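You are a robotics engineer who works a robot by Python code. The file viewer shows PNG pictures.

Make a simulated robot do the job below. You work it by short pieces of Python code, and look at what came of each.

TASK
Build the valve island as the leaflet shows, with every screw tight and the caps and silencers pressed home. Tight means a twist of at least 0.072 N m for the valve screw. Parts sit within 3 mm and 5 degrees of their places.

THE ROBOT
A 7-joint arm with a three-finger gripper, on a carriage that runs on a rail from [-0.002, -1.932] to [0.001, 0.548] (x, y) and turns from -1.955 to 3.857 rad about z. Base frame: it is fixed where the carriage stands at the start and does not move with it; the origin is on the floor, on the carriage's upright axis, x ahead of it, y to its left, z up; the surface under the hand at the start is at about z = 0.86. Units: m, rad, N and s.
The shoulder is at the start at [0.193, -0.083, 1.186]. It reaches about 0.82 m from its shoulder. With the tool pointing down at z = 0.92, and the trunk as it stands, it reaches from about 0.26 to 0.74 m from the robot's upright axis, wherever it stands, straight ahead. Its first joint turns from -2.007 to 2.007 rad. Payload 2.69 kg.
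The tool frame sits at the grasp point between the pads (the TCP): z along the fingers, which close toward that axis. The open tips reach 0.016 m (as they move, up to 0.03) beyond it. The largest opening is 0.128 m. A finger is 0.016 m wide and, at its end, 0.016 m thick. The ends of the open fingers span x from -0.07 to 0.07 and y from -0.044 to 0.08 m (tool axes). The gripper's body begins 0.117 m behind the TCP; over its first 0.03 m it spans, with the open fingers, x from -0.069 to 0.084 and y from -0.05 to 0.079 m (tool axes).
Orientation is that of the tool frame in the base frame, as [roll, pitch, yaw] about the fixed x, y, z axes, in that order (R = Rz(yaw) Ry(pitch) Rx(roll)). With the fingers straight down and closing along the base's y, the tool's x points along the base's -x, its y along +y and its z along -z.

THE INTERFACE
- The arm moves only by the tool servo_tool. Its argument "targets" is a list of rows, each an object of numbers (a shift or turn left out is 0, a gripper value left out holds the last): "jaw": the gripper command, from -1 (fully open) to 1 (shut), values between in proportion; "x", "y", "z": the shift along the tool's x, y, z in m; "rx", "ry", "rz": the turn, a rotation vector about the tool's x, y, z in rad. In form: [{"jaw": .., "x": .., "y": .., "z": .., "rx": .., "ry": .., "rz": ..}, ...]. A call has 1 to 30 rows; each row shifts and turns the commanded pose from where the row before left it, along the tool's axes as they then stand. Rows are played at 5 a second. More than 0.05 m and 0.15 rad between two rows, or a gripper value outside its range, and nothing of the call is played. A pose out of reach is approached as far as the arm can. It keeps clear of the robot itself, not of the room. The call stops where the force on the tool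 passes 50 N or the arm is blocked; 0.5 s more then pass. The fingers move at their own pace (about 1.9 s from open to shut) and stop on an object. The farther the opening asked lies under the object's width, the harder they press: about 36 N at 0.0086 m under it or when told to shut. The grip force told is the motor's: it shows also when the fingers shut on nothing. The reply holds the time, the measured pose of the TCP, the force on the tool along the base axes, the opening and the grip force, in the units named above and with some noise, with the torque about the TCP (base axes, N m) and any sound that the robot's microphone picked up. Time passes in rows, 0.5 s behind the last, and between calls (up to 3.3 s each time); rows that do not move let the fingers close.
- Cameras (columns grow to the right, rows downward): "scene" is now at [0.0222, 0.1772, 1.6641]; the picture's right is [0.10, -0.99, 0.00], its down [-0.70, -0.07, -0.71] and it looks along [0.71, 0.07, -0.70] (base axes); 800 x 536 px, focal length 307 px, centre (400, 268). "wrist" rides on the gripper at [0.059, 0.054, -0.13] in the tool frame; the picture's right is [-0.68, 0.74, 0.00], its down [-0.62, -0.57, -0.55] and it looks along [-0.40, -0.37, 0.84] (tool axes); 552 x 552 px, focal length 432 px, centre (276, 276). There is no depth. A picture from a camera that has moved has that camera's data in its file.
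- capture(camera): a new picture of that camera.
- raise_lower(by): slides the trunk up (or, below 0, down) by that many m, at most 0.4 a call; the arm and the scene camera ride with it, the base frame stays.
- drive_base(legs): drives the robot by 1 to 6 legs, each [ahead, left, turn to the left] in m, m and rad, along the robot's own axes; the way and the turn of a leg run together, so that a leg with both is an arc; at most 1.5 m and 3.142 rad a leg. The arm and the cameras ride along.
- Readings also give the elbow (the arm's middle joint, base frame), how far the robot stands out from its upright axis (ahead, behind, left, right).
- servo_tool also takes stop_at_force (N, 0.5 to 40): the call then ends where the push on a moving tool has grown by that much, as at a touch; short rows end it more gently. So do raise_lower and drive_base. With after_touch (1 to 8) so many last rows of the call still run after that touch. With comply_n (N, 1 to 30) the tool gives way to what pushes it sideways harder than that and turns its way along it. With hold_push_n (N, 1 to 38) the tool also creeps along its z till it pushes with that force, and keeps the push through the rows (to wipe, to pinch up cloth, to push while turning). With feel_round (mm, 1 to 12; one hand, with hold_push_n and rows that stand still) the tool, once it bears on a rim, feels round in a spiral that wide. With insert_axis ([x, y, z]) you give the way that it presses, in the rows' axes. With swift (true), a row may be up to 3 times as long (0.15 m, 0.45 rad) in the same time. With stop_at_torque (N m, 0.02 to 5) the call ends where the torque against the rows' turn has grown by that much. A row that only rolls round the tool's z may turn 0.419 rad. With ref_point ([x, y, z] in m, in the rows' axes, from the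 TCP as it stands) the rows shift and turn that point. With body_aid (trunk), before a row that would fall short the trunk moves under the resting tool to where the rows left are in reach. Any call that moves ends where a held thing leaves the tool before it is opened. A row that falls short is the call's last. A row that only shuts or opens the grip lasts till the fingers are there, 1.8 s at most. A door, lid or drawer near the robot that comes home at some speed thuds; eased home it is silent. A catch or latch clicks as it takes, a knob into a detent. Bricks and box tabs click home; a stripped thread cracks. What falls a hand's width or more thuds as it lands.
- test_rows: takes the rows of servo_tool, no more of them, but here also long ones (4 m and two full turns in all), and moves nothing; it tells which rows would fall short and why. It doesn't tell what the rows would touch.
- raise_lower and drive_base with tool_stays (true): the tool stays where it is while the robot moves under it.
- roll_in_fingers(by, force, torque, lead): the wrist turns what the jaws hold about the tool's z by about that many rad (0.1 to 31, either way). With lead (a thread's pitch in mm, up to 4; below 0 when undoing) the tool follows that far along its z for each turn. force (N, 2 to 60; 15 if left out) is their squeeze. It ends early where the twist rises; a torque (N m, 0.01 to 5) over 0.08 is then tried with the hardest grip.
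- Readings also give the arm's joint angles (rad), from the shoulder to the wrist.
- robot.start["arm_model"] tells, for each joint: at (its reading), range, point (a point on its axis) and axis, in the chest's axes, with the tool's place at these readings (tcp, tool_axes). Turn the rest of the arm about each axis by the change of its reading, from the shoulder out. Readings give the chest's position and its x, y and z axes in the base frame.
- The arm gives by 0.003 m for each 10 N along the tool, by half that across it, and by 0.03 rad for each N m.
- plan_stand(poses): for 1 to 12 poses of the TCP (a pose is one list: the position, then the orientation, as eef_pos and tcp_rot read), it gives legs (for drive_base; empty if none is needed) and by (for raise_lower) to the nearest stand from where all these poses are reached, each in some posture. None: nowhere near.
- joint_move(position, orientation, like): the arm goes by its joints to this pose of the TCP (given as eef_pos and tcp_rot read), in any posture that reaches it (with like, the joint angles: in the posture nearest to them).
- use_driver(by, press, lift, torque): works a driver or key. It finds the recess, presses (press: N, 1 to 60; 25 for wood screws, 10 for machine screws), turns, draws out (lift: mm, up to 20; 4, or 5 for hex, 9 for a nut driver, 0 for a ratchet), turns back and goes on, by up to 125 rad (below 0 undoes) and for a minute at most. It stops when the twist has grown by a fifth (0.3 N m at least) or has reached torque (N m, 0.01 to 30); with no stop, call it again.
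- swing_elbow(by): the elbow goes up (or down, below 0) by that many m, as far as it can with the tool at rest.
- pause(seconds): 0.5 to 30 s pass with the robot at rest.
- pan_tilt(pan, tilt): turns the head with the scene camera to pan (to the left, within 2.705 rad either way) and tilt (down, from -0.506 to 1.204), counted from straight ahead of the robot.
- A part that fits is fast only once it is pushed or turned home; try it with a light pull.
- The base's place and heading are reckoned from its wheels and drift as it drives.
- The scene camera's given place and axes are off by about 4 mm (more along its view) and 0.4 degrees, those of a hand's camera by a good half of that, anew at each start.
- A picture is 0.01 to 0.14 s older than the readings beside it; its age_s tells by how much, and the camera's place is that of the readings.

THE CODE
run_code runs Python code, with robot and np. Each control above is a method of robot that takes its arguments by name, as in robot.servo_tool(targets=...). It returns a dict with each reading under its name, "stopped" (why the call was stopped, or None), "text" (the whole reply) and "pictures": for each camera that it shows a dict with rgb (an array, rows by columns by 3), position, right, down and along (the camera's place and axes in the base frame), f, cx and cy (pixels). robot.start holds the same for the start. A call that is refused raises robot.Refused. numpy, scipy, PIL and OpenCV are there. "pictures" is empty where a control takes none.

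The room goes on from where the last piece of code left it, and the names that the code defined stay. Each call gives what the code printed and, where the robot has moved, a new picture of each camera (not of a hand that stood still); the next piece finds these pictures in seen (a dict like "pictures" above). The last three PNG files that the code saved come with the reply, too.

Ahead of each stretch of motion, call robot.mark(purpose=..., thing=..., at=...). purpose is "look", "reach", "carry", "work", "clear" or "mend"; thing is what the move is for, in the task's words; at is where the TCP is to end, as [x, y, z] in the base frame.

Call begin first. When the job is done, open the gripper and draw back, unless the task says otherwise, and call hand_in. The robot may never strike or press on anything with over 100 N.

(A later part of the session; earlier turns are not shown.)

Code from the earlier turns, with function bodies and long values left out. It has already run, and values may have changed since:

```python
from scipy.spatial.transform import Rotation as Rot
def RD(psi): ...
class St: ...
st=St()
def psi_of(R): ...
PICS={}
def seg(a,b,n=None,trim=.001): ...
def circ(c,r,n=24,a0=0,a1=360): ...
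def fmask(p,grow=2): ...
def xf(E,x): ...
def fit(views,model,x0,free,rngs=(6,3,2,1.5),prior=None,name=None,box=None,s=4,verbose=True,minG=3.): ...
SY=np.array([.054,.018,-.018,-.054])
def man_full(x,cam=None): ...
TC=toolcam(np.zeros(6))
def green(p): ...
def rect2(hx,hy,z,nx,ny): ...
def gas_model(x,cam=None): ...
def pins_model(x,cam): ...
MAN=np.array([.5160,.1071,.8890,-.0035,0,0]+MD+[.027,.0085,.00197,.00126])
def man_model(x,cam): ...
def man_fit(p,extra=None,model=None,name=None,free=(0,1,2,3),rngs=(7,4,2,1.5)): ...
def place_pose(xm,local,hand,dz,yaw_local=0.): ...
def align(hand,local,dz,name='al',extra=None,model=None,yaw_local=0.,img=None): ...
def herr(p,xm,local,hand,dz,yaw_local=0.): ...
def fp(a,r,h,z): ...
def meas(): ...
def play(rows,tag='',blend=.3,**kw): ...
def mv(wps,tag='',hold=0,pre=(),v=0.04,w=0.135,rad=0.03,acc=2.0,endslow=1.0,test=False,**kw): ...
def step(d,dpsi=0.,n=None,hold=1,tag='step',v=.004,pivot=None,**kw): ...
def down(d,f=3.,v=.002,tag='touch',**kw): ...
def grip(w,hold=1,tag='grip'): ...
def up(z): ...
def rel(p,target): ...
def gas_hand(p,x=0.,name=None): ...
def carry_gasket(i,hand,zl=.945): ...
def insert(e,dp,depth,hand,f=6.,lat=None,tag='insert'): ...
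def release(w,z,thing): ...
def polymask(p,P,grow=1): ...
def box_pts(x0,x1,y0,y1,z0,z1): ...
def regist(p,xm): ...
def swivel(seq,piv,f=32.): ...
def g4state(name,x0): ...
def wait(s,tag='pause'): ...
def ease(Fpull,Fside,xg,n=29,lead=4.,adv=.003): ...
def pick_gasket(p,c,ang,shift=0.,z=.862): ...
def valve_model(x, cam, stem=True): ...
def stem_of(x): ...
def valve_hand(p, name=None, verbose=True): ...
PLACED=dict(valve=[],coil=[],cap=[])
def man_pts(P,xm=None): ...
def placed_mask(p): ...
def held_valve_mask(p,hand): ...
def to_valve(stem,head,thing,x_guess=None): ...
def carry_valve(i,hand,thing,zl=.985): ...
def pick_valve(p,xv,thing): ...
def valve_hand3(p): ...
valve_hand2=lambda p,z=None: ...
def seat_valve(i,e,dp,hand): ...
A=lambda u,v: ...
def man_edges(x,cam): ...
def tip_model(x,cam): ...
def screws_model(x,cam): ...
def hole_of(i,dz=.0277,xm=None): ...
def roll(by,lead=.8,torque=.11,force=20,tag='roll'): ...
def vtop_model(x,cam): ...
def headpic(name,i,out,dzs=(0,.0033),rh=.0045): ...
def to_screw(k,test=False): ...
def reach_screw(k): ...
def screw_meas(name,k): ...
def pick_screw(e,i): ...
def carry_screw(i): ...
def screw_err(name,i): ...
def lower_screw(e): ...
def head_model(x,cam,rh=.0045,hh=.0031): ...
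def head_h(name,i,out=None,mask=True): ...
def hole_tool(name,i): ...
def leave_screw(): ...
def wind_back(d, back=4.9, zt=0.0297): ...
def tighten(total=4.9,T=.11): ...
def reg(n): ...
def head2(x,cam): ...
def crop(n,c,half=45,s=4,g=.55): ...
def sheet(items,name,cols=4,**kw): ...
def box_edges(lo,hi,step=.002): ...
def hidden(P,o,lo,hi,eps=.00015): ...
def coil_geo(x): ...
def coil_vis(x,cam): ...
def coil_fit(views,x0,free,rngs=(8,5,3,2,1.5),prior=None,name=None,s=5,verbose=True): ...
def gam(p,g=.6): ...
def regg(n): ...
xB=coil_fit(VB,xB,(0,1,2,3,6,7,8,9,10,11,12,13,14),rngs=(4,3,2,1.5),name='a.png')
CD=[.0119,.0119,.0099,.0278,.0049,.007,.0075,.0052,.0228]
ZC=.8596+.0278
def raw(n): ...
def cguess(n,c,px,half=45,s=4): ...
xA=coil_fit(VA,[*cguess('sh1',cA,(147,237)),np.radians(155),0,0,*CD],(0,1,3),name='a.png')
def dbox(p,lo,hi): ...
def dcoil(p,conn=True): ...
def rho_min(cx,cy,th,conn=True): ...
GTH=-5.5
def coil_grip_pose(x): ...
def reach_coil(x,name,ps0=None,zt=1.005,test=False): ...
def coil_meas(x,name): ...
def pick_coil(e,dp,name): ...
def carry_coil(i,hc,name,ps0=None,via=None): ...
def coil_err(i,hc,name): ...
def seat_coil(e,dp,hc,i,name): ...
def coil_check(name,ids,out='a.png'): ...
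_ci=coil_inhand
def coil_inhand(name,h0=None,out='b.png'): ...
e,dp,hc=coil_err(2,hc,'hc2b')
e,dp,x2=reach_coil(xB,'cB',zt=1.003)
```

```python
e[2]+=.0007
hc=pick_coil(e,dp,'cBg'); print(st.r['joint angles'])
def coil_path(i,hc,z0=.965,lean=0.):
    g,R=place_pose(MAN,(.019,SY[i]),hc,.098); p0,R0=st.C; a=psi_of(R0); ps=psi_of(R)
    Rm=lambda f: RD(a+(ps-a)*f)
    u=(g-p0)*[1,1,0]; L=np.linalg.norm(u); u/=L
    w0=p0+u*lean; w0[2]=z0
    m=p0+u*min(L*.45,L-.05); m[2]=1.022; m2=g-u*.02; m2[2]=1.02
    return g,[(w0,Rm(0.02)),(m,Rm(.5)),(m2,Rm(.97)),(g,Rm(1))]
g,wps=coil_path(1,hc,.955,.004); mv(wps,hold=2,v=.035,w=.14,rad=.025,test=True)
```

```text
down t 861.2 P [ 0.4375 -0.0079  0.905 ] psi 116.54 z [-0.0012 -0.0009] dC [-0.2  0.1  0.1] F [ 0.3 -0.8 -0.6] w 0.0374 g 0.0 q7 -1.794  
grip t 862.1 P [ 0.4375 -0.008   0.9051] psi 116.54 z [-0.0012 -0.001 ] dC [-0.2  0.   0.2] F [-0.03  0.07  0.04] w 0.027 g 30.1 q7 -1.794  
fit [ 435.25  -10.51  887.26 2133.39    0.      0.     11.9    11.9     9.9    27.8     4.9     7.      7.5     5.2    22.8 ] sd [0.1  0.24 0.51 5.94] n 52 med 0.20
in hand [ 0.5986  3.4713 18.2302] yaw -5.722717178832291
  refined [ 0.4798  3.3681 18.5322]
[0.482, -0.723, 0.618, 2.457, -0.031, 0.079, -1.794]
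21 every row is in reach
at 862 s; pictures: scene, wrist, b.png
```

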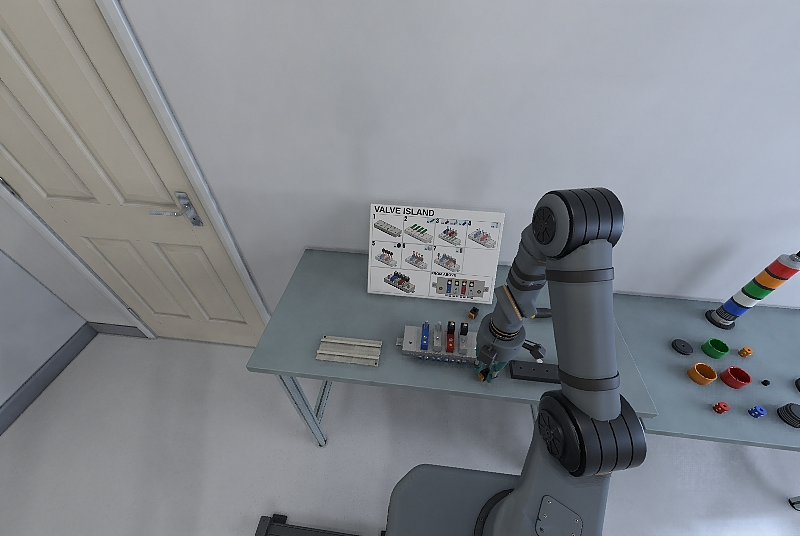

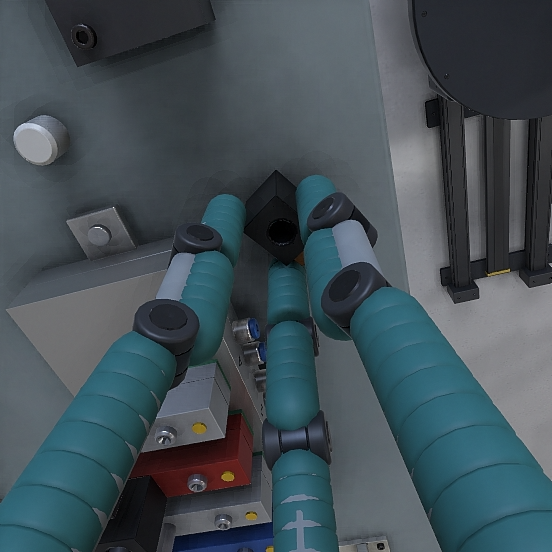

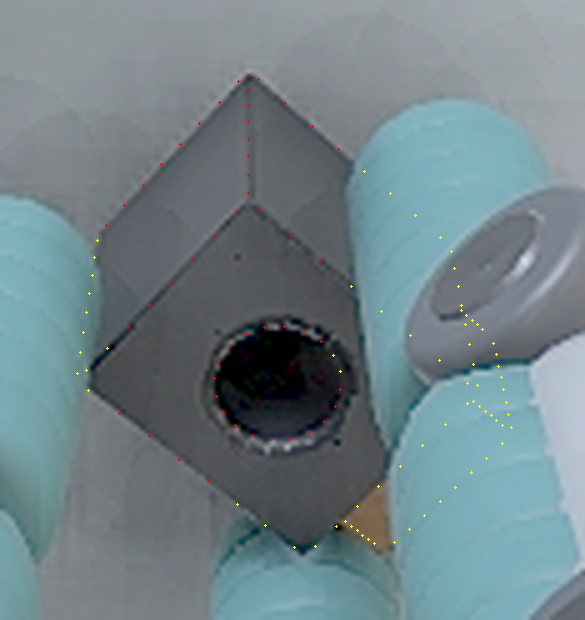

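```python
robot.mark(purpose='carry',thing='coil',at=list(g-[0,0,.0425]))
mv(wps,hold=2,v=.035,w=.14,rad=.025,tag='carry')
e,dp,hc=coil_err(1,hc,'hc1')
```

```text
carry t 866.8 P [0.5348 0.1201 1.0054] psi -5.79 z [0.0023 0.0036] dC [ 0.1 -1.  -0.5] F [ 0.38 -0.02 -0.39] w 0.027 g 29.5 q7 0.248  
fit [533.95 124.13 989.22   7.6    0.     0.    11.9   11.9    9.9   27.8    4.9    7.     7.5    5.2   22.8 ] sd [0.18 0.2  0.54 4.92] n 54 med 0.21
in hand [ 1.1494  3.8459 16.6231] yaw -6.2536717495929794
  refined [ 0.6316  3.3953 17.9379]
fit [514.74 107.4  890.09  -3.47   0.     0.    42.   115.     2.63  12.    36.   -15.2   94.     4.5   27.     8.5    1.97   1.26] sd [0.04 0.05 0.1  0.53] n 101 med 0.10
fit [514.91 125.15 917.79  -3.57   0.     0.  ] sd [0.05 0.04 1.97] n 89 med 0.16
stem by valve - by manifold [ 0.1115 -0.2434  0.    ]
err mm [ -0.6219   1.691  -42.3183] dpsi -0.63 tilt [0.0013 0.004 ]
e [ -0.5804   1.4091 -42.3183]
at 867 s; pictures: scene, wrist, b.png, a.png, c.png
```

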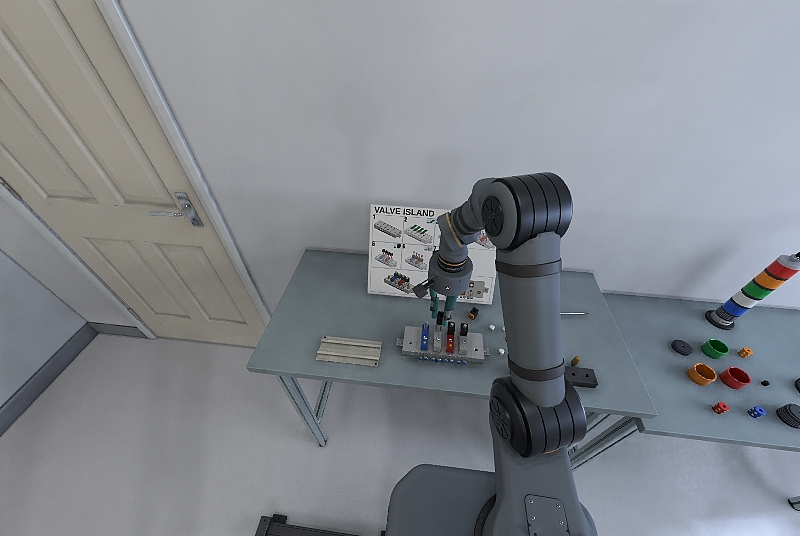

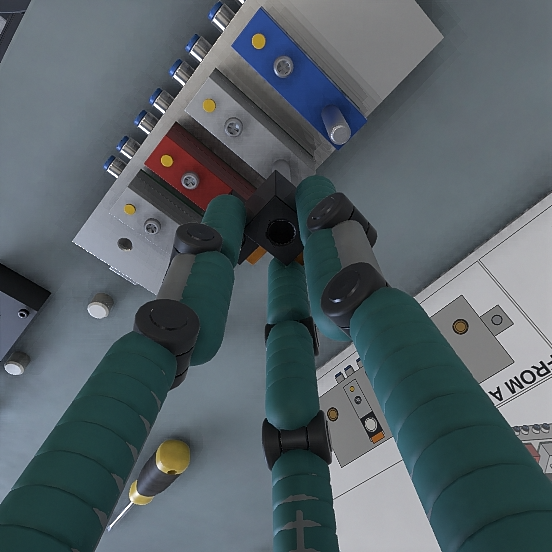

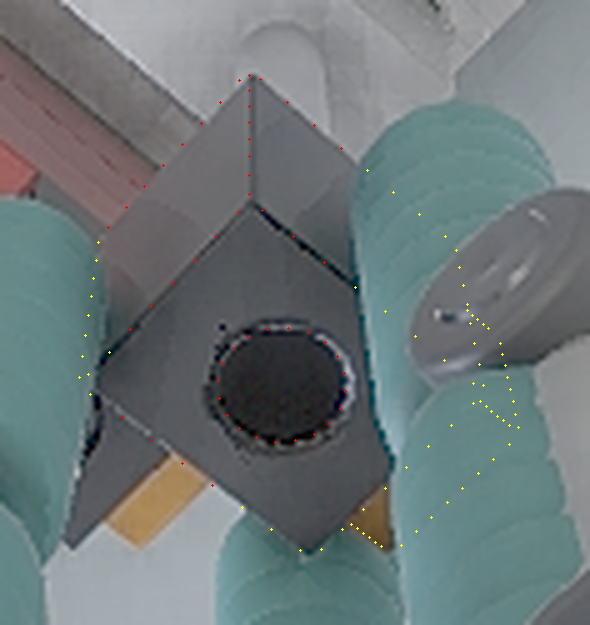

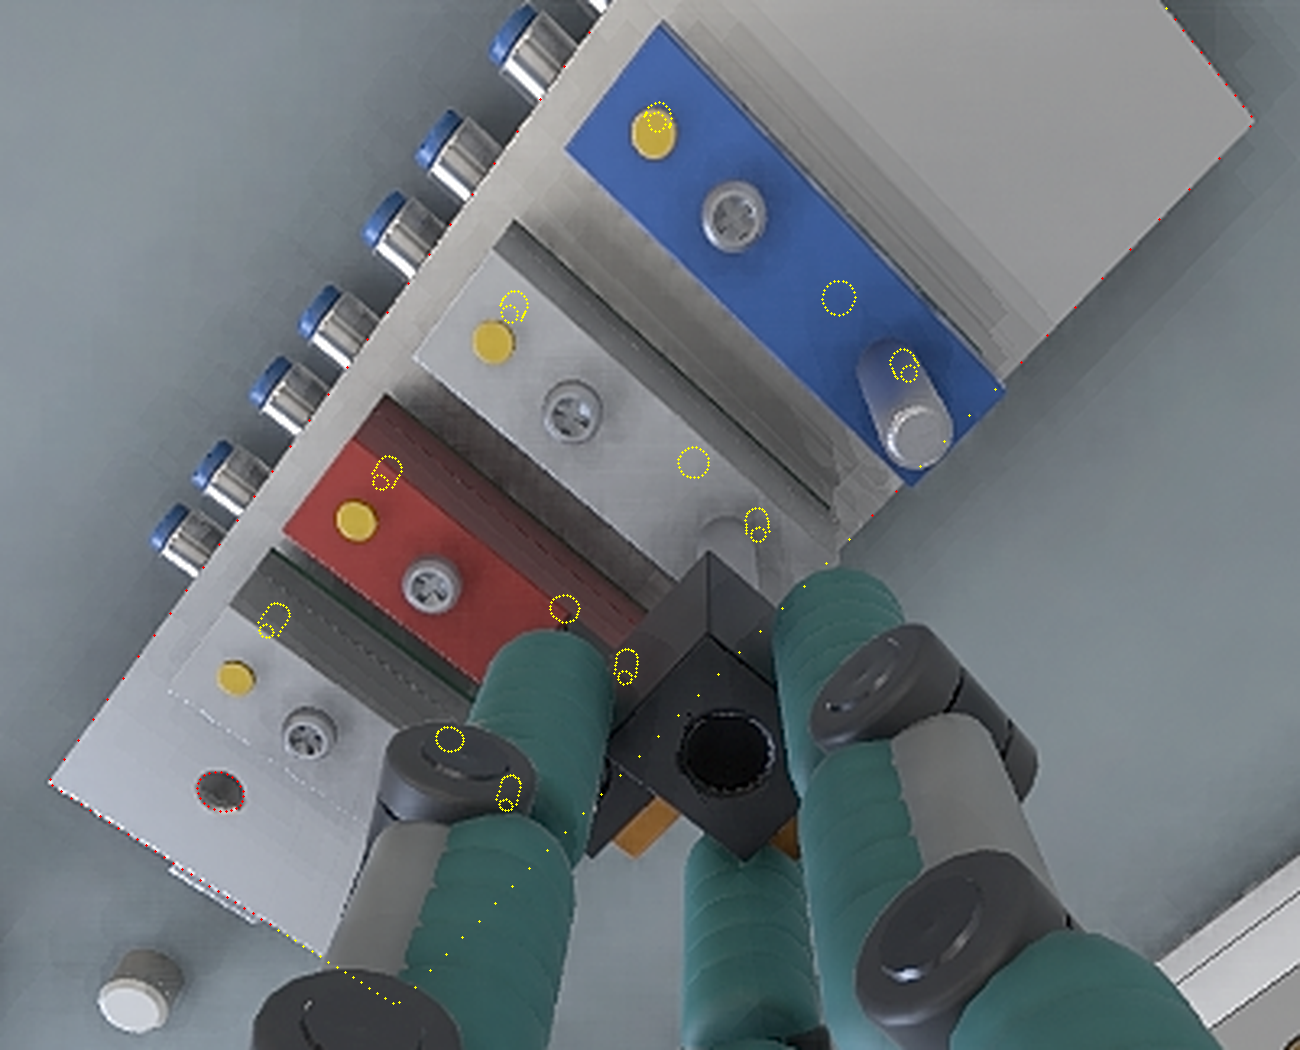

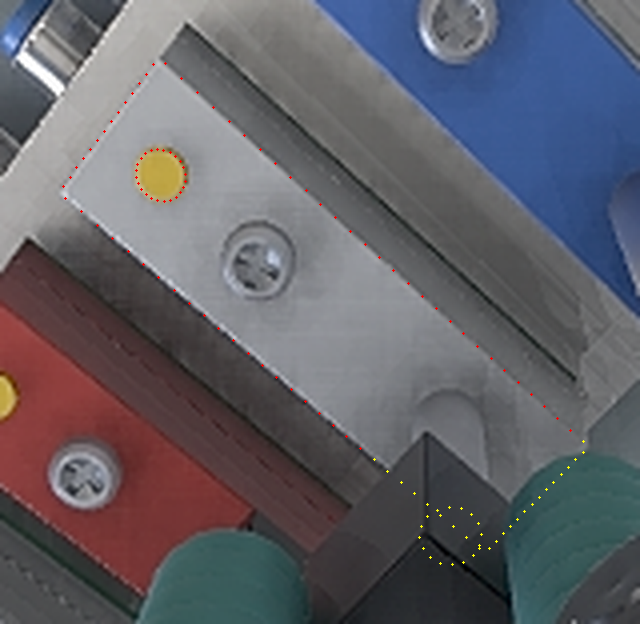

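```python
e,dp=seat_coil(e,dp+.6,hc,1,'pc1')
if abs(e[2])<.0015 and abs(dp)<2:
    release(.031,1.0,'coil'); PLACED['coil'].append(1)
    coil_check('kc1',[1])
    reach_coil(xA,'cA',zt=1.005,test=True)
```

```text
insert t 870.7 P [0.5343 0.1226 0.9635] psi -5.98 z [0.0031 0.0037] dC [0.1 0.6 0. ] F [-0.2 -1.1  0.5] w 0.027 g 29.1 q7 0.304 STOP: stopped in row 16: the force on the tool changed by as much as was asked; the commanded pose now lies on the row's line, as far along as the tool got 
fit [534.58 126.24 944.34   4.04   0.     0.    11.9   11.9    9.9   27.8    4.9    7.     7.5    5.2   22.8 ] sd [0.18 0.21 0.58 5.69] n 50 med 0.16
in hand [ 0.4298  3.2295 19.1713] yaw -6.204021980681663
  refined [ 0.4838  3.2765 19.0337]
fit [515.29 108.36 889.55  -3.55   0.     0.    42.   115.     2.63  12.    36.   -15.2   94.     4.5   27.     8.5    1.97   1.26] sd [0.03 0.04 0.07 0.47] n 93 med 0.10
err mm [-0.1726 -0.0031  0.565 ] dpsi -0.43 tilt [0.0028 0.0041]
release t 872.2 P [0.5335 0.1237 0.9981] psi -6.00 z [0.0038 0.0039] dC [-0.5  1.2 -1.3] F [0.2 0.1 0. ] w 0.0313 g 0.0 q7 0.267  
fit [515.12 107.71 887.66  -3.29   0.     0.    42.   115.     2.63  12.    36.   -15.2   94.     4.5   27.     8.5    1.97   1.26] sd [0.04 0.05 0.1  0.51] n 97 med 0.11
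coil 1 off [-0.2159  0.2929  0.    ] yaw 0.38
22 every row is in reach
at 872 s; pictures: scene, wrist, b.png, a.png
```

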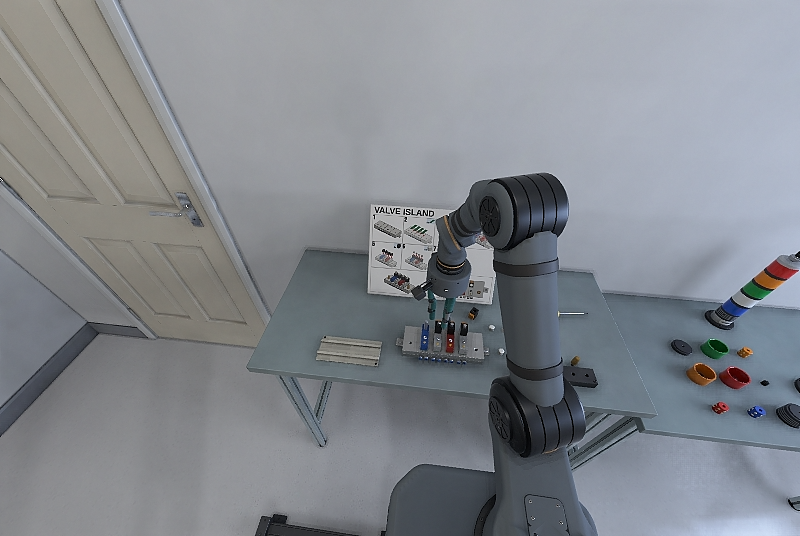

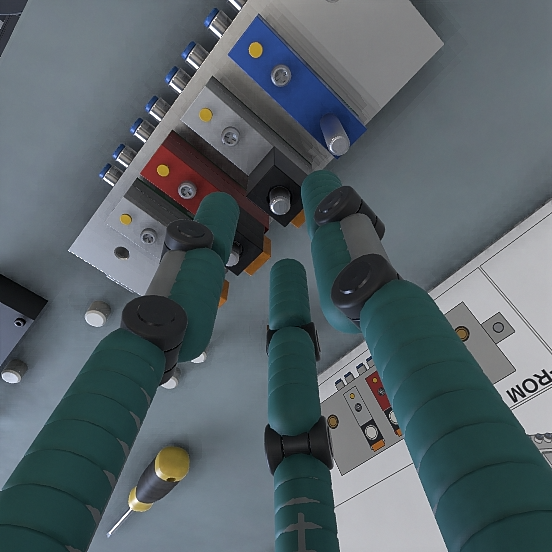

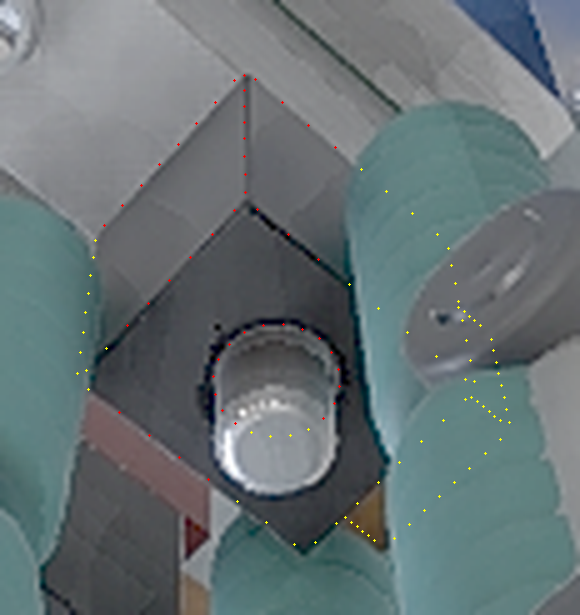

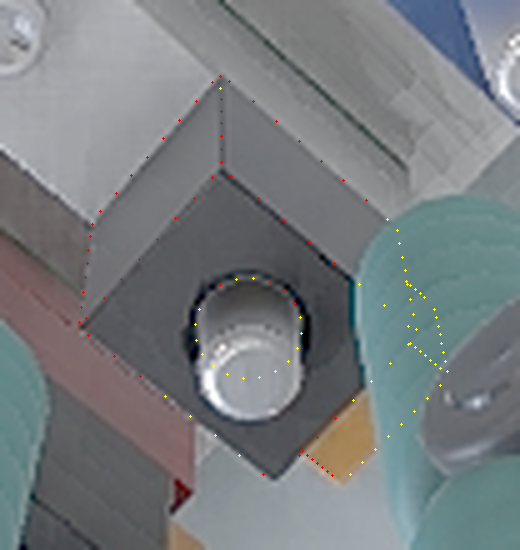

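```python
e,dp,x2=reach_coil(xA,'cA',zt=1.005); print(st.r['joint angles'])
```

```text
hover t 876.8 P [0.6436 0.0101 0.9315] psi 140.26 z [-0.0027  0.    ] dC [-0.4 -1.2  0.1] F [ 0.   0.2 -0.7] w 0.0376 g 0.0 q7 -2.559  
fit [ 642.25    8.3   886.84 2530.81    0.      0.     11.9    11.9     9.9    27.8     4.9     7.      7.5     5.2    22.8 ] sd [0.04 0.21 0.45 4.06] n 90 med 0.17
e [  0.4165   1.1653 -26.895 ] psi 139.50462618881247 140.2280859816497
[0.346, -0.475, 0.92, 1.428, -0.246, 0.929, -2.559]
at 877 s; pictures: scene, wrist, b.png
```

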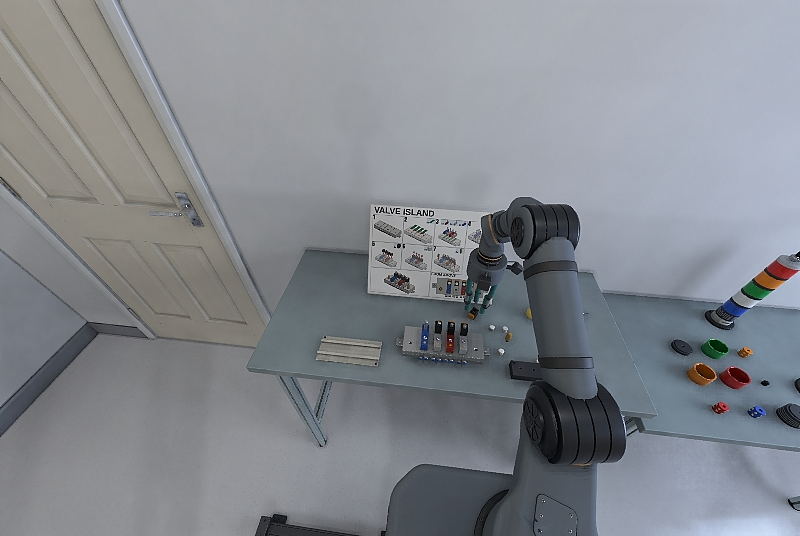

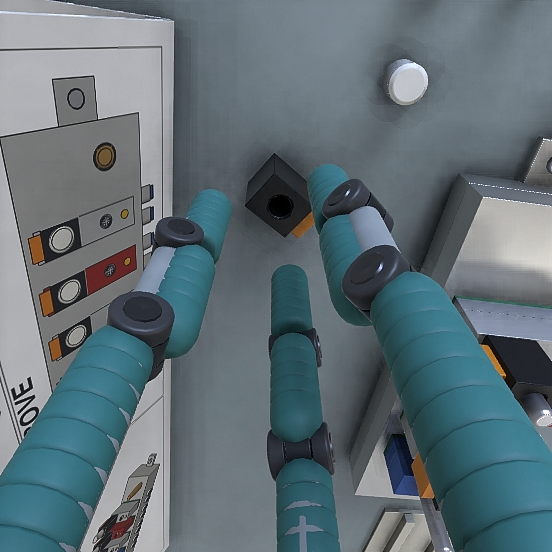

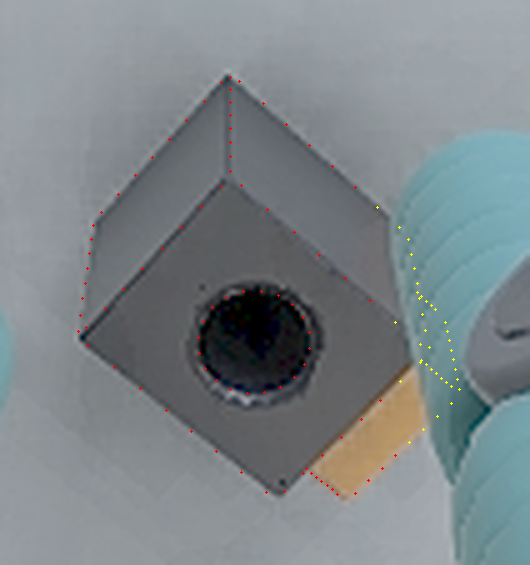

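```python
hc=pick_coil(e,dp,'cAg')
if abs(np.degrees(hc[3])-GTH)<3 and st.r['gripper_width']>.025:
    e,dp,hc=carry_coil(0,hc,'hc0')
```

```text
down t 878.1 P [0.6437 0.0109 0.9046] psi 139.72 z [-0.003  -0.0013] dC [-0.4 -0.7  0. ] F [ 1.1 -0.4  0. ] w 0.0376 g 0.0 q7 -2.525  
grip t 879.3 P [0.6435 0.0112 0.9042] psi 139.43 z [-0.0021  0.0001] dC [-0.4 -0.3 -0.2] F [ 0.1   0.03 -0.07] w 0.0266 g 29.6 q7 -2.519  
fit [ 642.07    7.35  888.1  2578.96    0.      0.     11.9    11.9     9.9    27.8     4.9     7.      7.5     5.2    22.8 ] sd [0.06 0.28 0.58 5.93] n 52 med 0.21
in hand [ 0.7513  3.2479 15.9276] yaw -8.273427814176333
  refined [ 0.6523  3.1614 16.1759]
carry t 884.4 P [0.5354 0.1598 1.004 ] psi -8.31 z [0.0018 0.004 ] dC [0.4 1.4 0.1] F [ 0.2  -0.11 -0.54] w 0.0262 g 28.8 q7 0.346  
fit [535.2  163.06 988.25   0.73   0.     0.    11.9   11.9    9.9   27.8    4.9    7.     7.5    5.2   22.8 ] sd [0.19 0.23 0.57 5.52] n 53 med 0.21
in hand [ 1.0003  3.4382 15.2419] yaw -8.311606699873863
  refined [ 0.7132  3.187  15.9622]
fit [515.75 108.07 889.01  -1.24   0.     0.    42.   115.     2.63  12.    36.   -15.2   94.     4.5   27.     8.5    1.97   1.26] sd [0.04 0.05 0.12 0.54] n 141 med 0.20
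fit [515.84 161.7  916.71  -6.3    0.     0.  ] sd [0.04 0.05 2.19] n 89 med 0.17
stem by valve - by manifold [ 0.0236 -0.4681  0.    ]
err mm [ -0.6336  -0.7259 -43.016 ] dpsi -0.11 tilt [0.002  0.0036]
e [ -0.6728  -1.1548 -43.016 ]
at 884 s; pictures: scene, wrist, b.png, a.png, c.png
```

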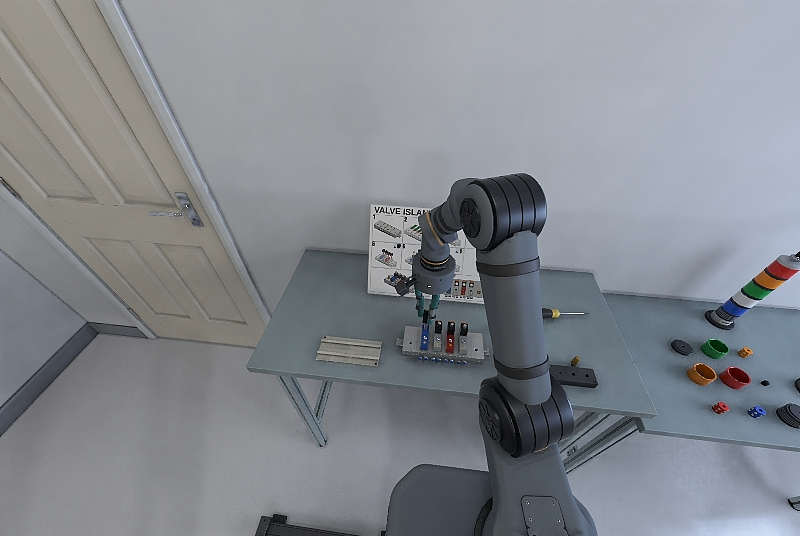

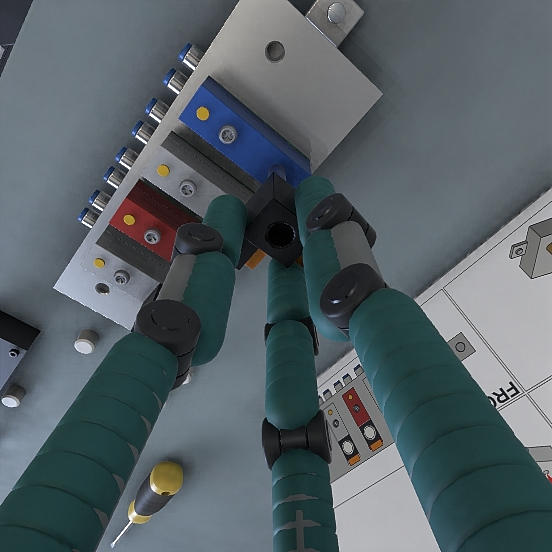

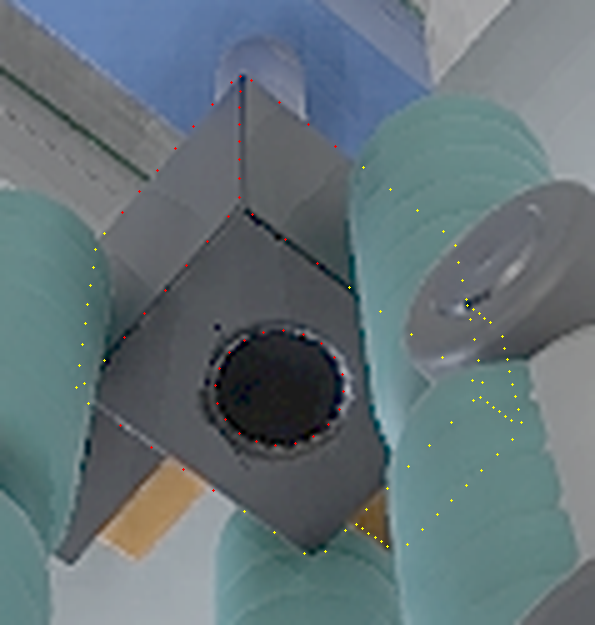

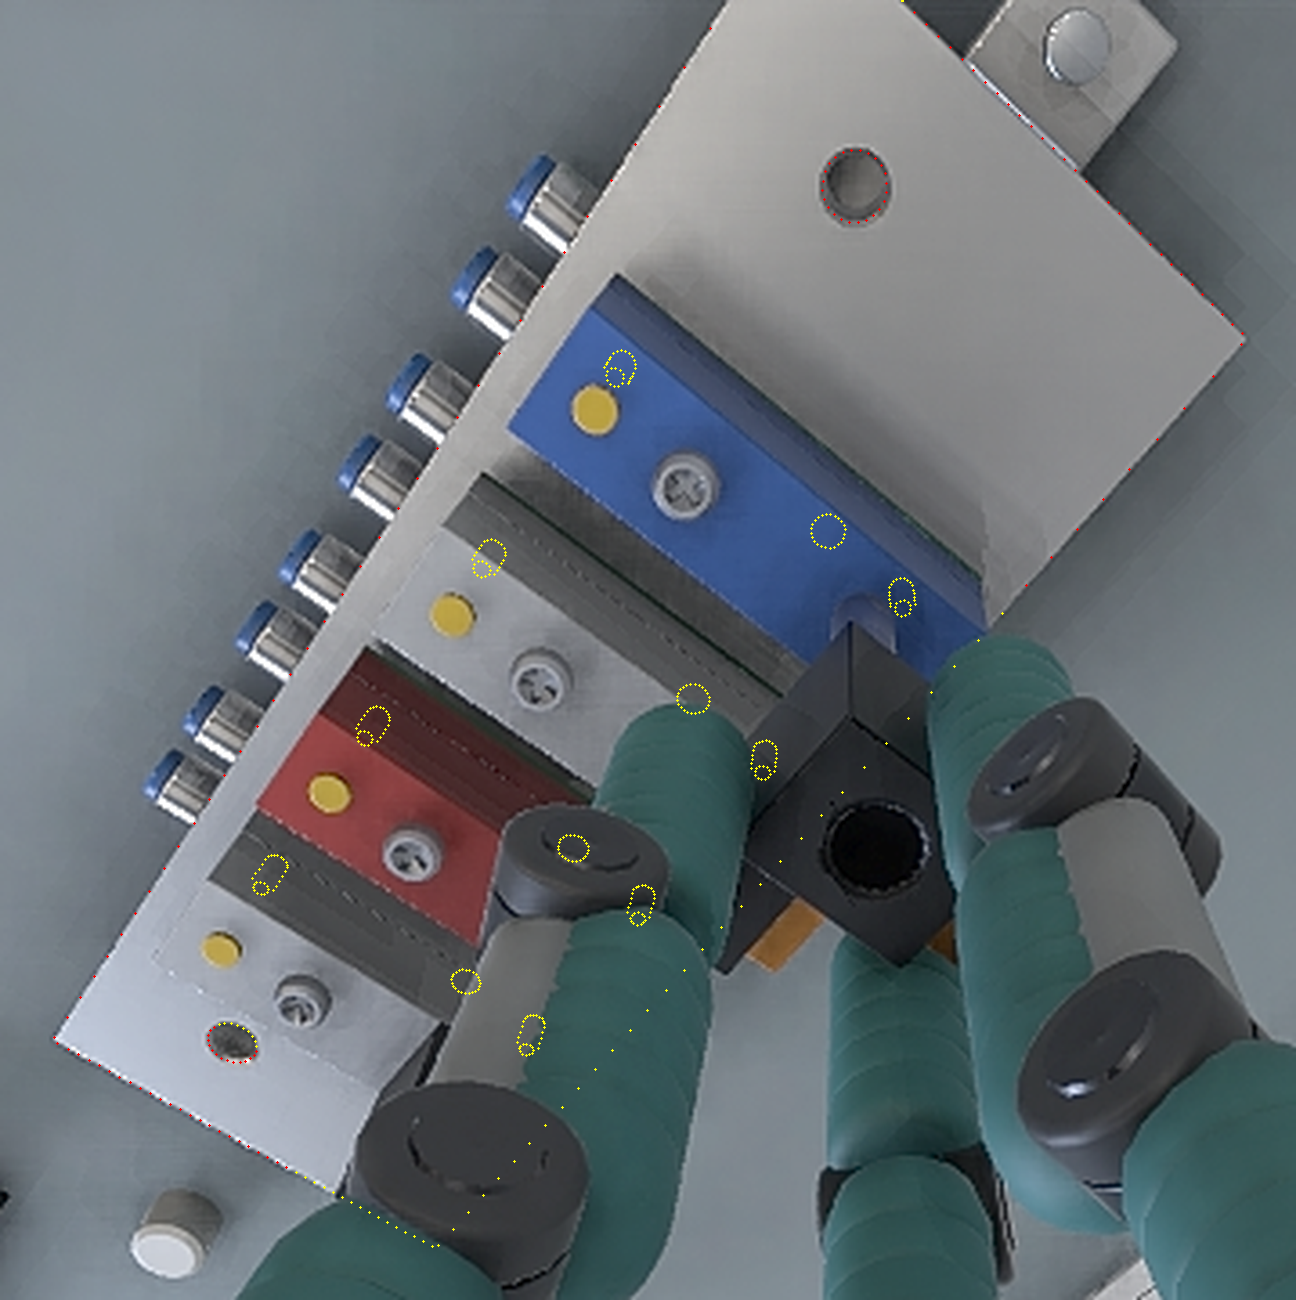

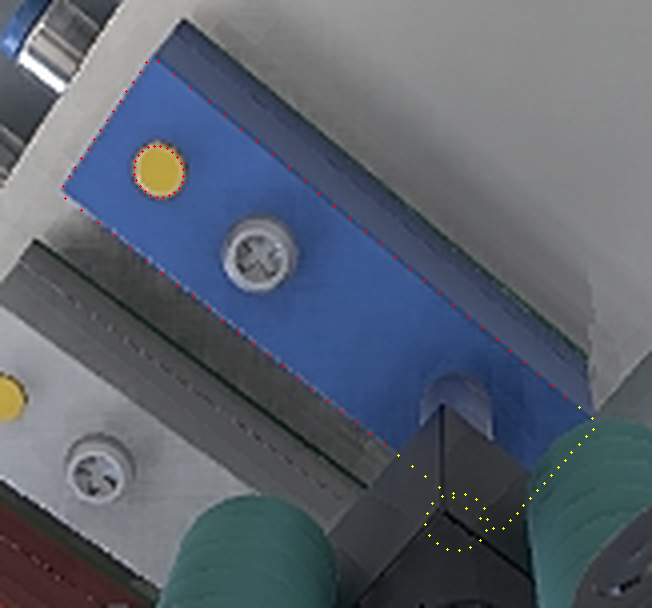

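```python
e,dp=seat_coil(e,dp+.3,hc,0,'pc0')
if abs(e[2])<.0015 and abs(dp)<2:
    release(.030,1.0,'coil'); PLACED['coil'].append(0)
    coil_check('kc0',[0])
```

```text
insert t 888.4 P [0.5343 0.158  0.9631] psi -8.29 z [0.0012 0.0031] dC [-0.3  0.   0. ] F [-0.6  0.8 -0.5] w 0.0262 g 29.4 q7 0.389 STOP: stopped in row 16: the force on the tool changed by as much as was asked; the commanded pose now lies on the row's line, as far along as the tool got 
fit [533.75 161.28 948.3  -20.42   0.     0.    11.9   11.9    9.9   27.8    4.9    7.     7.5    5.2   22.8 ] sd [0.21 0.31 0.71 6.96] n 51 med 0.27
in hand [ 1.0568  3.6329 15.3972] yaw -7.077513488867315
  refined [ 0.6661  3.2921 16.3791]
fit [514.75 107.32 891.49  -1.89   0.     0.    42.   115.     2.63  12.    36.   -15.2   94.     4.5   27.     8.5    1.97   1.26] sd [0.03 0.04 0.08 0.47] n 135 med 0.17
err mm [-0.2413  0.3921 -0.3252] dpsi 1.06 tilt [0.0017 0.0016]
release t 890.3 P [0.5343 0.1573 0.9989] psi -8.33 z [0.0017 0.0038] dC [-0.2 -0.4 -0.8] F [ 0.1 -0.7 -0.3] w 0.0299 g 0.1 q7 0.349  
fit [515.45 107.45 889.26  -1.88   0.     0.    42.   115.     2.63  12.    36.   -15.2   94.     4.5   27.     8.5    1.97   1.26] sd [0.04 0.05 0.11 0.51] n 136 med 0.17
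coil 0 off [ 0.5868 -0.1461  0.    ] yaw -2.26
at 890 s; pictures: scene, wrist, b.png, a.png
```

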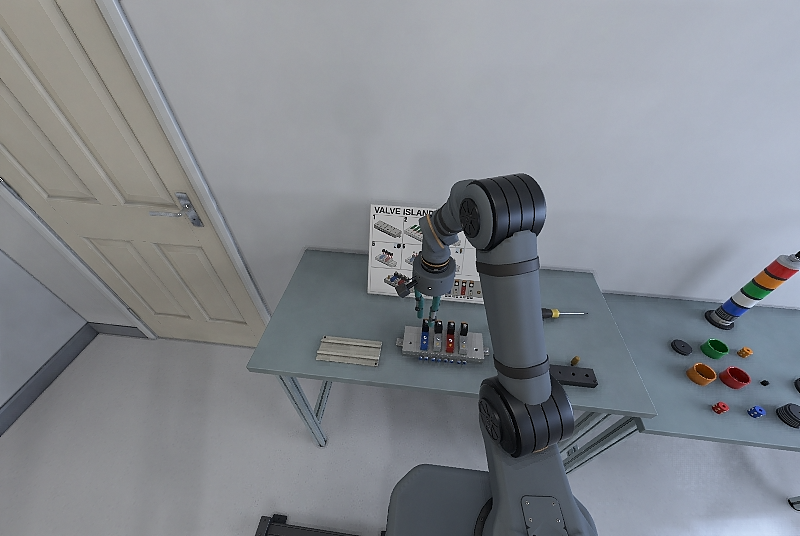

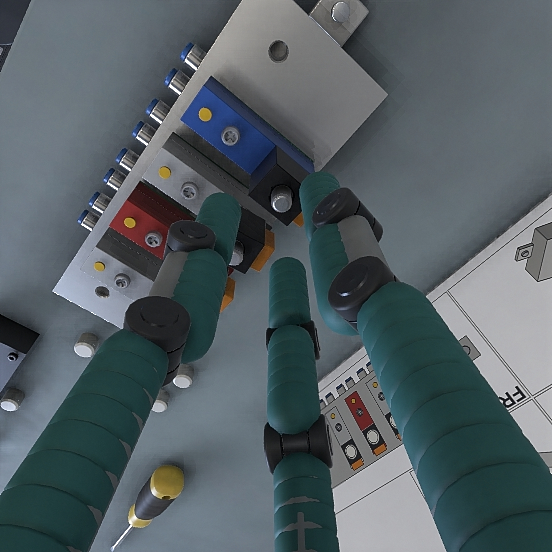

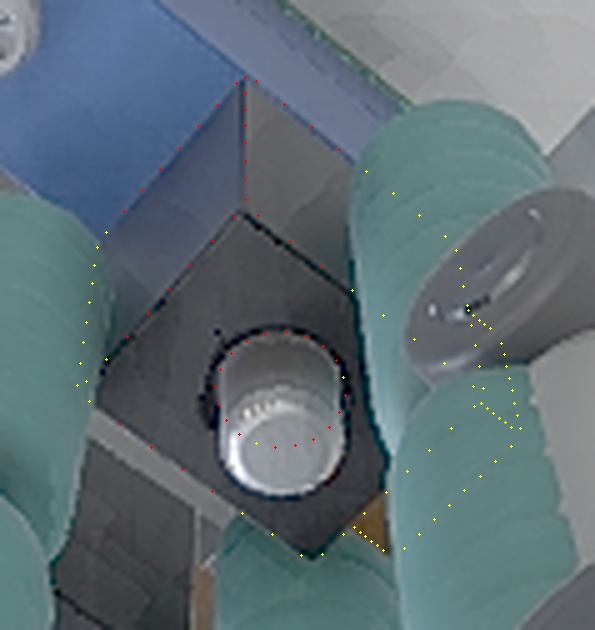

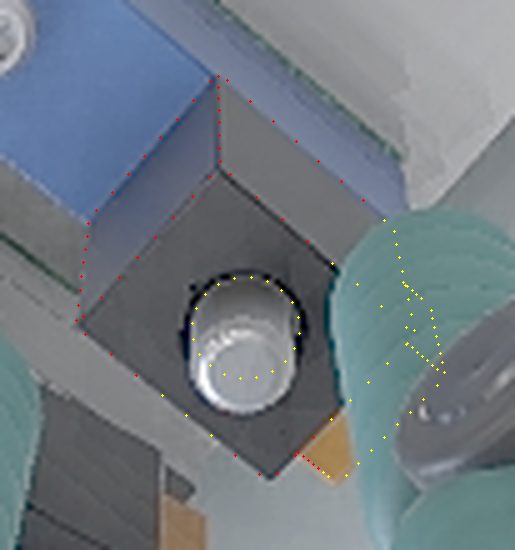

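```python
CAPS=[[.597,-.041,.866],[.597,-.078,.866],[.513,-.058,.866],[.494,-.166,.866]]
SIL=[[.562,-.085,.88],[.5005,-.261,.88]]
sheet([('cA',CAPS[0]),('si2',CAPS[0]),('si2',CAPS[1]),('sr9',CAPS[1]),('cBg',CAPS[2]),('si2',CAPS[2]),('cCg',CAPS[3]),('sr8',CAPS[3])],'a.png',half=30,s=6,g=1.2)
sheet([('sh4b',SIL[0]),('si1',SIL[0]),('sc4',SIL[0]),('hc3',SIL[1]),('sc2g',SIL[1]),('sc3',SIL[1]),('cD',SIL[1]),('sc1',SIL[1])],'b.png',half=45,s=4,g=.8)
```

```text
at 890 s; pictures: a.png, b.png
```

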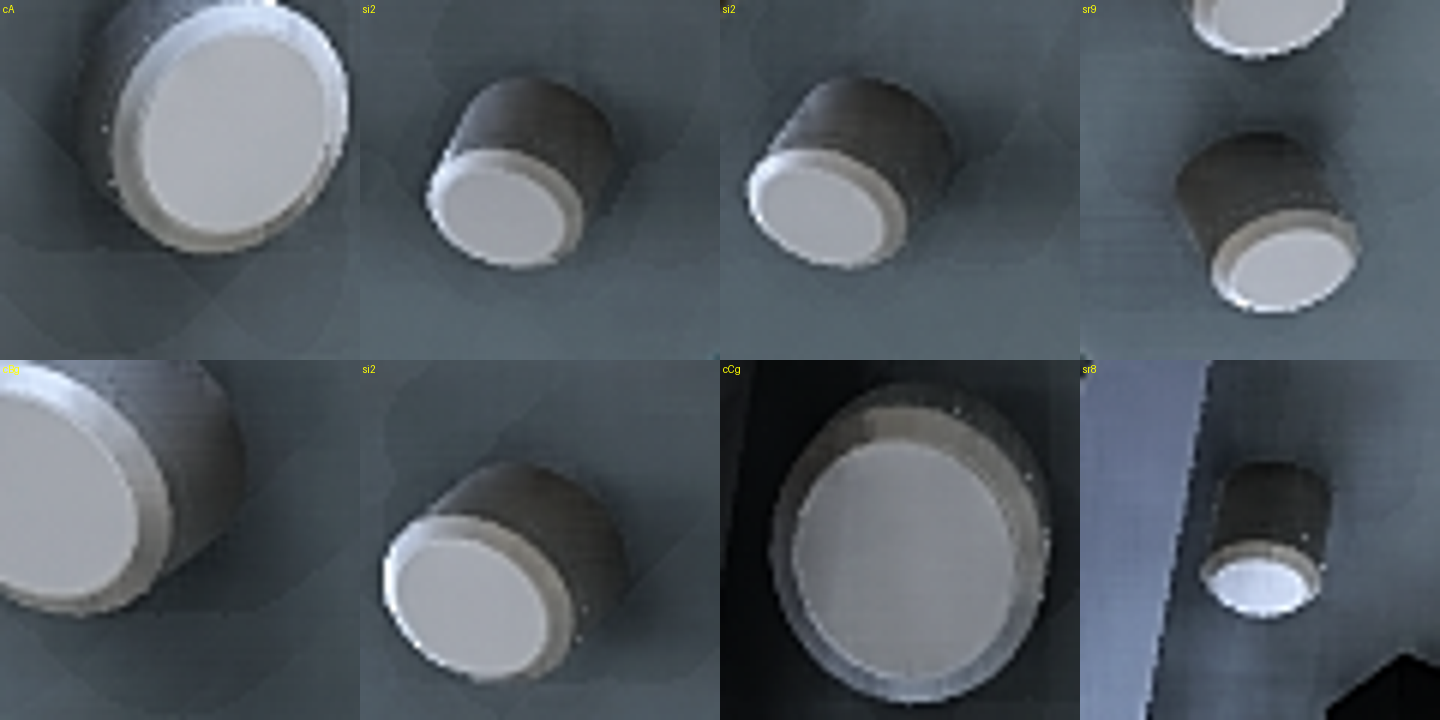

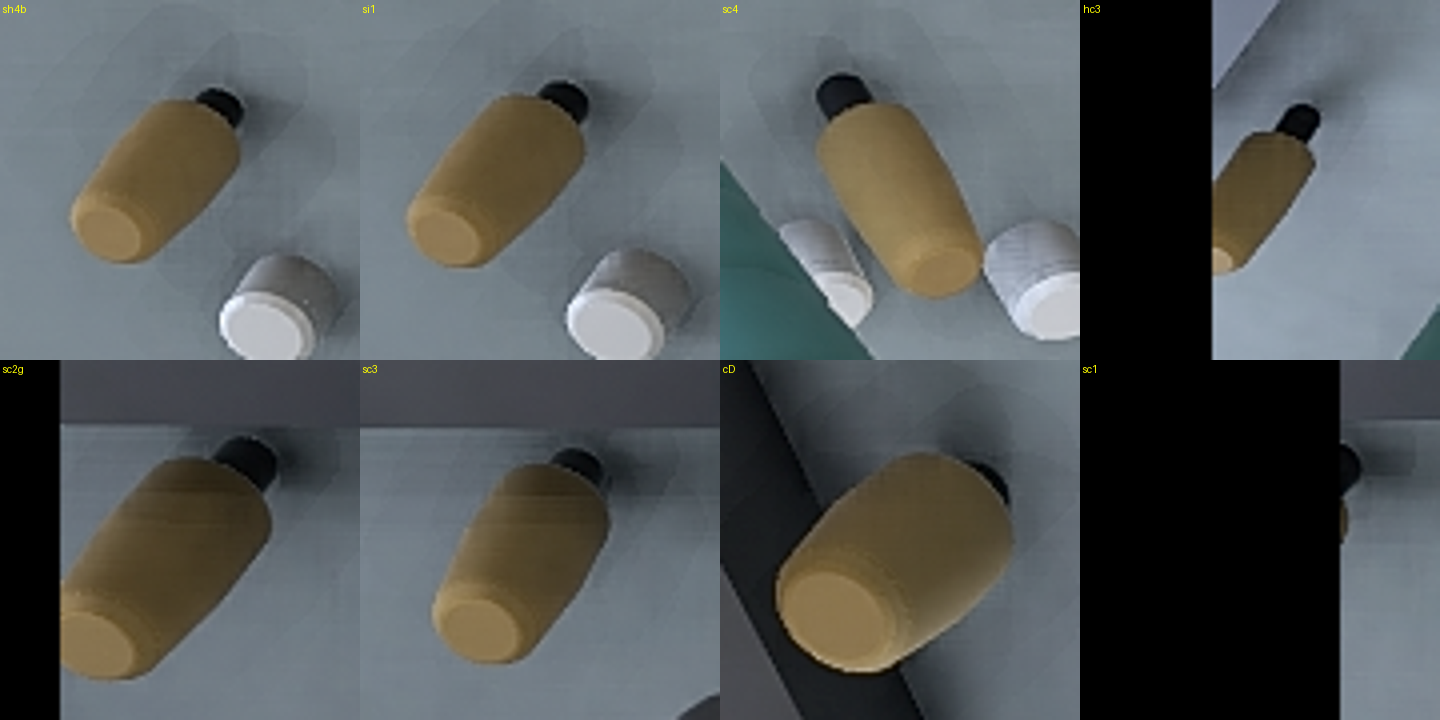

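```python
def tilt_R(x): return Rot.from_rotvec([x[4],x[5],0]).as_matrix()
def rev_sil(cam_l,r0,z0,r1,z1,n):
    """silhouette lines of a cone frustum about local z; camera in the local frame"""
    az=np.arctan2(cam_l[1],cam_l[0]); D=np.hypot(cam_l[0],cam_l[1]); k=(r1-r0)/(z1-z0); c=np.clip((r0+k*(cam_l[2]-z0))/D,-.99,.99); a=np.arccos(c); out=[]
    for s in(-1,1):
        e=np.array([np.cos(az+s*a),np.sin(az+s*a),0]); out.append(seg(r0*e+[0,0,z0],r1*e+[0,0,z1],n,trim=.0007))
    return np.vstack(out)
KD=[.008,.013,.0012]
def cap_model(x,cam):
    r,H,c=x[6:9]; o=tilt_R(x).T@(np.array(cam['position'])-x[:3]); az=np.degrees(np.arctan2(o[1],o[0]))
    E=np.vstack([circ((0,0,0),r-c,24),circ((0,0,-c),r,24),circ((0,0,-H),r,14,az-75,az+75),rev_sil(o,r,-H,r,-c,5)])
    y=np.array(x[:6]); y[3]=0; return xf(E,y)
SD=[.004,.014,.008,.026,.007,.038,.005,.040]
def sil_model(x,cam):
    # origin: foot of the stem
    r1,h1,r2,h2,r3,h3,r4,h4=x[6:14]; o=tilt_R(x).T@(np.array(cam['position'])-x[:3]); az=np.degrees(np.arctan2(o[1],o[0]))
    E=np.vstack([circ((0,0,0),r1,12,az-75,az+75),rev_sil(o,r1,0,r1,h1*.45,3),circ((0,0,h1),r2,16,az-75,az+75),rev_sil(o,r2,h1,r2,h2,6),rev_sil(o,r2,h2,r3,h3,6),circ((0,0,h4),r4,20),circ((0,0,h3),r3,8,az+105,az+130),circ((0,0,h3),r3,8,az-130,az-105)])
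    y=np.array(x[:6]); y[3]=0; return xf(E,y)
def rg(n,g=1.):
    p=PICS[n]
    return (p,regist(p,man_fit(p,placed_mask(p))),fmask(p))
sv=PLACED['coil']; PLACED['coil']=[]
V1=[rg(n) for n in('si2','sh4b','sr3','sr1','sh3')]; PLACED['coil']=sv
x=fit(V1,cap_model,[.513,-.058,.8726,0,0,0,*KD],(0,1,2),rngs=(8,5,3))
x=fit(V1,cap_model,x,(0,1,2,6,7,8),rngs=(3,2,1.5,1.2),name='a.png',s=6); K2=x.copy()
V2=[V1[1],rg('si1'),raw('sc4')]
y=fit(V2,sil_model,[.562,-.085,.8596,0,0,0,*SD],(0,1),rngs=(8,5,3))
y=fit(V2,sil_model,y,(0,1,6,7,8,10,11,12,13),rngs=(3,2,1.5,1.2),name='b.png',s=6); S0=y.copy()
V3=[raw(n) for n in('sc2g','sc3','cD','sc2')]
y=fit(V3,sil_model,[.5005,-.261,.8596,0,0,0,*S0[6:]],(0,1),rngs=(8,5,3))
y=fit(V3,sil_model,y,(0,1,6,7,8,9,10,11,12,13),rngs=(3,2,1.5,1.2),name='c.png',s=5); S1=y.copy()
```

```text
fit [516.05 107.45 887.76  -2.99   0.     0.    42.   115.     2.63  12.    36.   -15.2   94.     4.5   27.     8.5    1.97   1.26] sd [0.13 0.14 0.47 0.53] n 99 med 0.08
fit [515.2  107.82 889.65  -3.77   0.     0.    42.   115.     2.63  12.    36.   -15.2   94.     4.5   27.     8.5    1.97   1.26] sd [0.05 0.04 0.12 0.49] n 115 med 0.15
fit [516.14 106.8  890.39  -4.05   0.     0.    42.   115.     2.63  12.    36.   -15.2   94.     4.5   27.     8.5    1.97   1.26] sd [0.04 0.03 0.08 0.57] n 131 med 0.18
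fit [516.13 106.88 889.6   -3.37   0.     0.    42.   115.     2.63  12.    36.   -15.2   94.     4.5   27.     8.5    1.97   1.26] sd [0.08 0.18 0.51 0.54] n 97 med 0.13
fit [515.1  106.86 891.04  -1.01   0.     0.    42.   115.     2.63  12.    36.   -15.2   94.     4.5   27.     8.5    1.97   1.26] sd [0.04 0.03 0.06 0.41] n 183 med 0.12
fit [515.73 -62.93 873.89   0.     0.     0.     8.    13.     1.2 ] sd [0.03 0.05 0.09] n 341 med 0.59
fit [516.14 -63.56 873.41   0.     0.     0.     7.99  13.81   1.51] sd [0.02 0.04 0.08 0.02 0.12 0.04] n 349 med 0.25
fit [515.29 105.72 889.09  -3.26   0.     0.    42.   115.     2.63  12.    36.   -15.2   94.     4.5   27.     8.5    1.97   1.26] sd [0.06 0.07 0.22 0.6 ] n 101 med 0.10
fit [559.74 -87.7  859.6    0.     0.     0.     4.    14.     8.    26.     7.    38.     5.    40.  ] sd [0.05 0.04] n 281 med 0.70
fit [559.83 -87.65 859.6    0.     0.     0.     3.66  12.84   7.84  26.     6.18  39.02   4.87  41.02] sd [0.05 0.04 0.07 0.17 0.05 0.12 0.29 0.08 0.13] n 279 med 0.33
fit [ 501.05 -261.95  859.6     0.      0.      0.      3.66   12.84    7.84   26.      6.18   39.02    4.87   41.02] sd [0.03 0.03] n 350 med 0.47
fit [ 501.12 -262.06  859.6     0.      0.      0.      3.52   11.88    7.83   24.82    6.59   38.34    4.84   40.98] sd [0.03 0.03 0.05 0.12 0.04 1.47 0.08 0.2  0.05 0.09] n 348 med 0.29
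at 890 s; pictures: b.png, c.png
```

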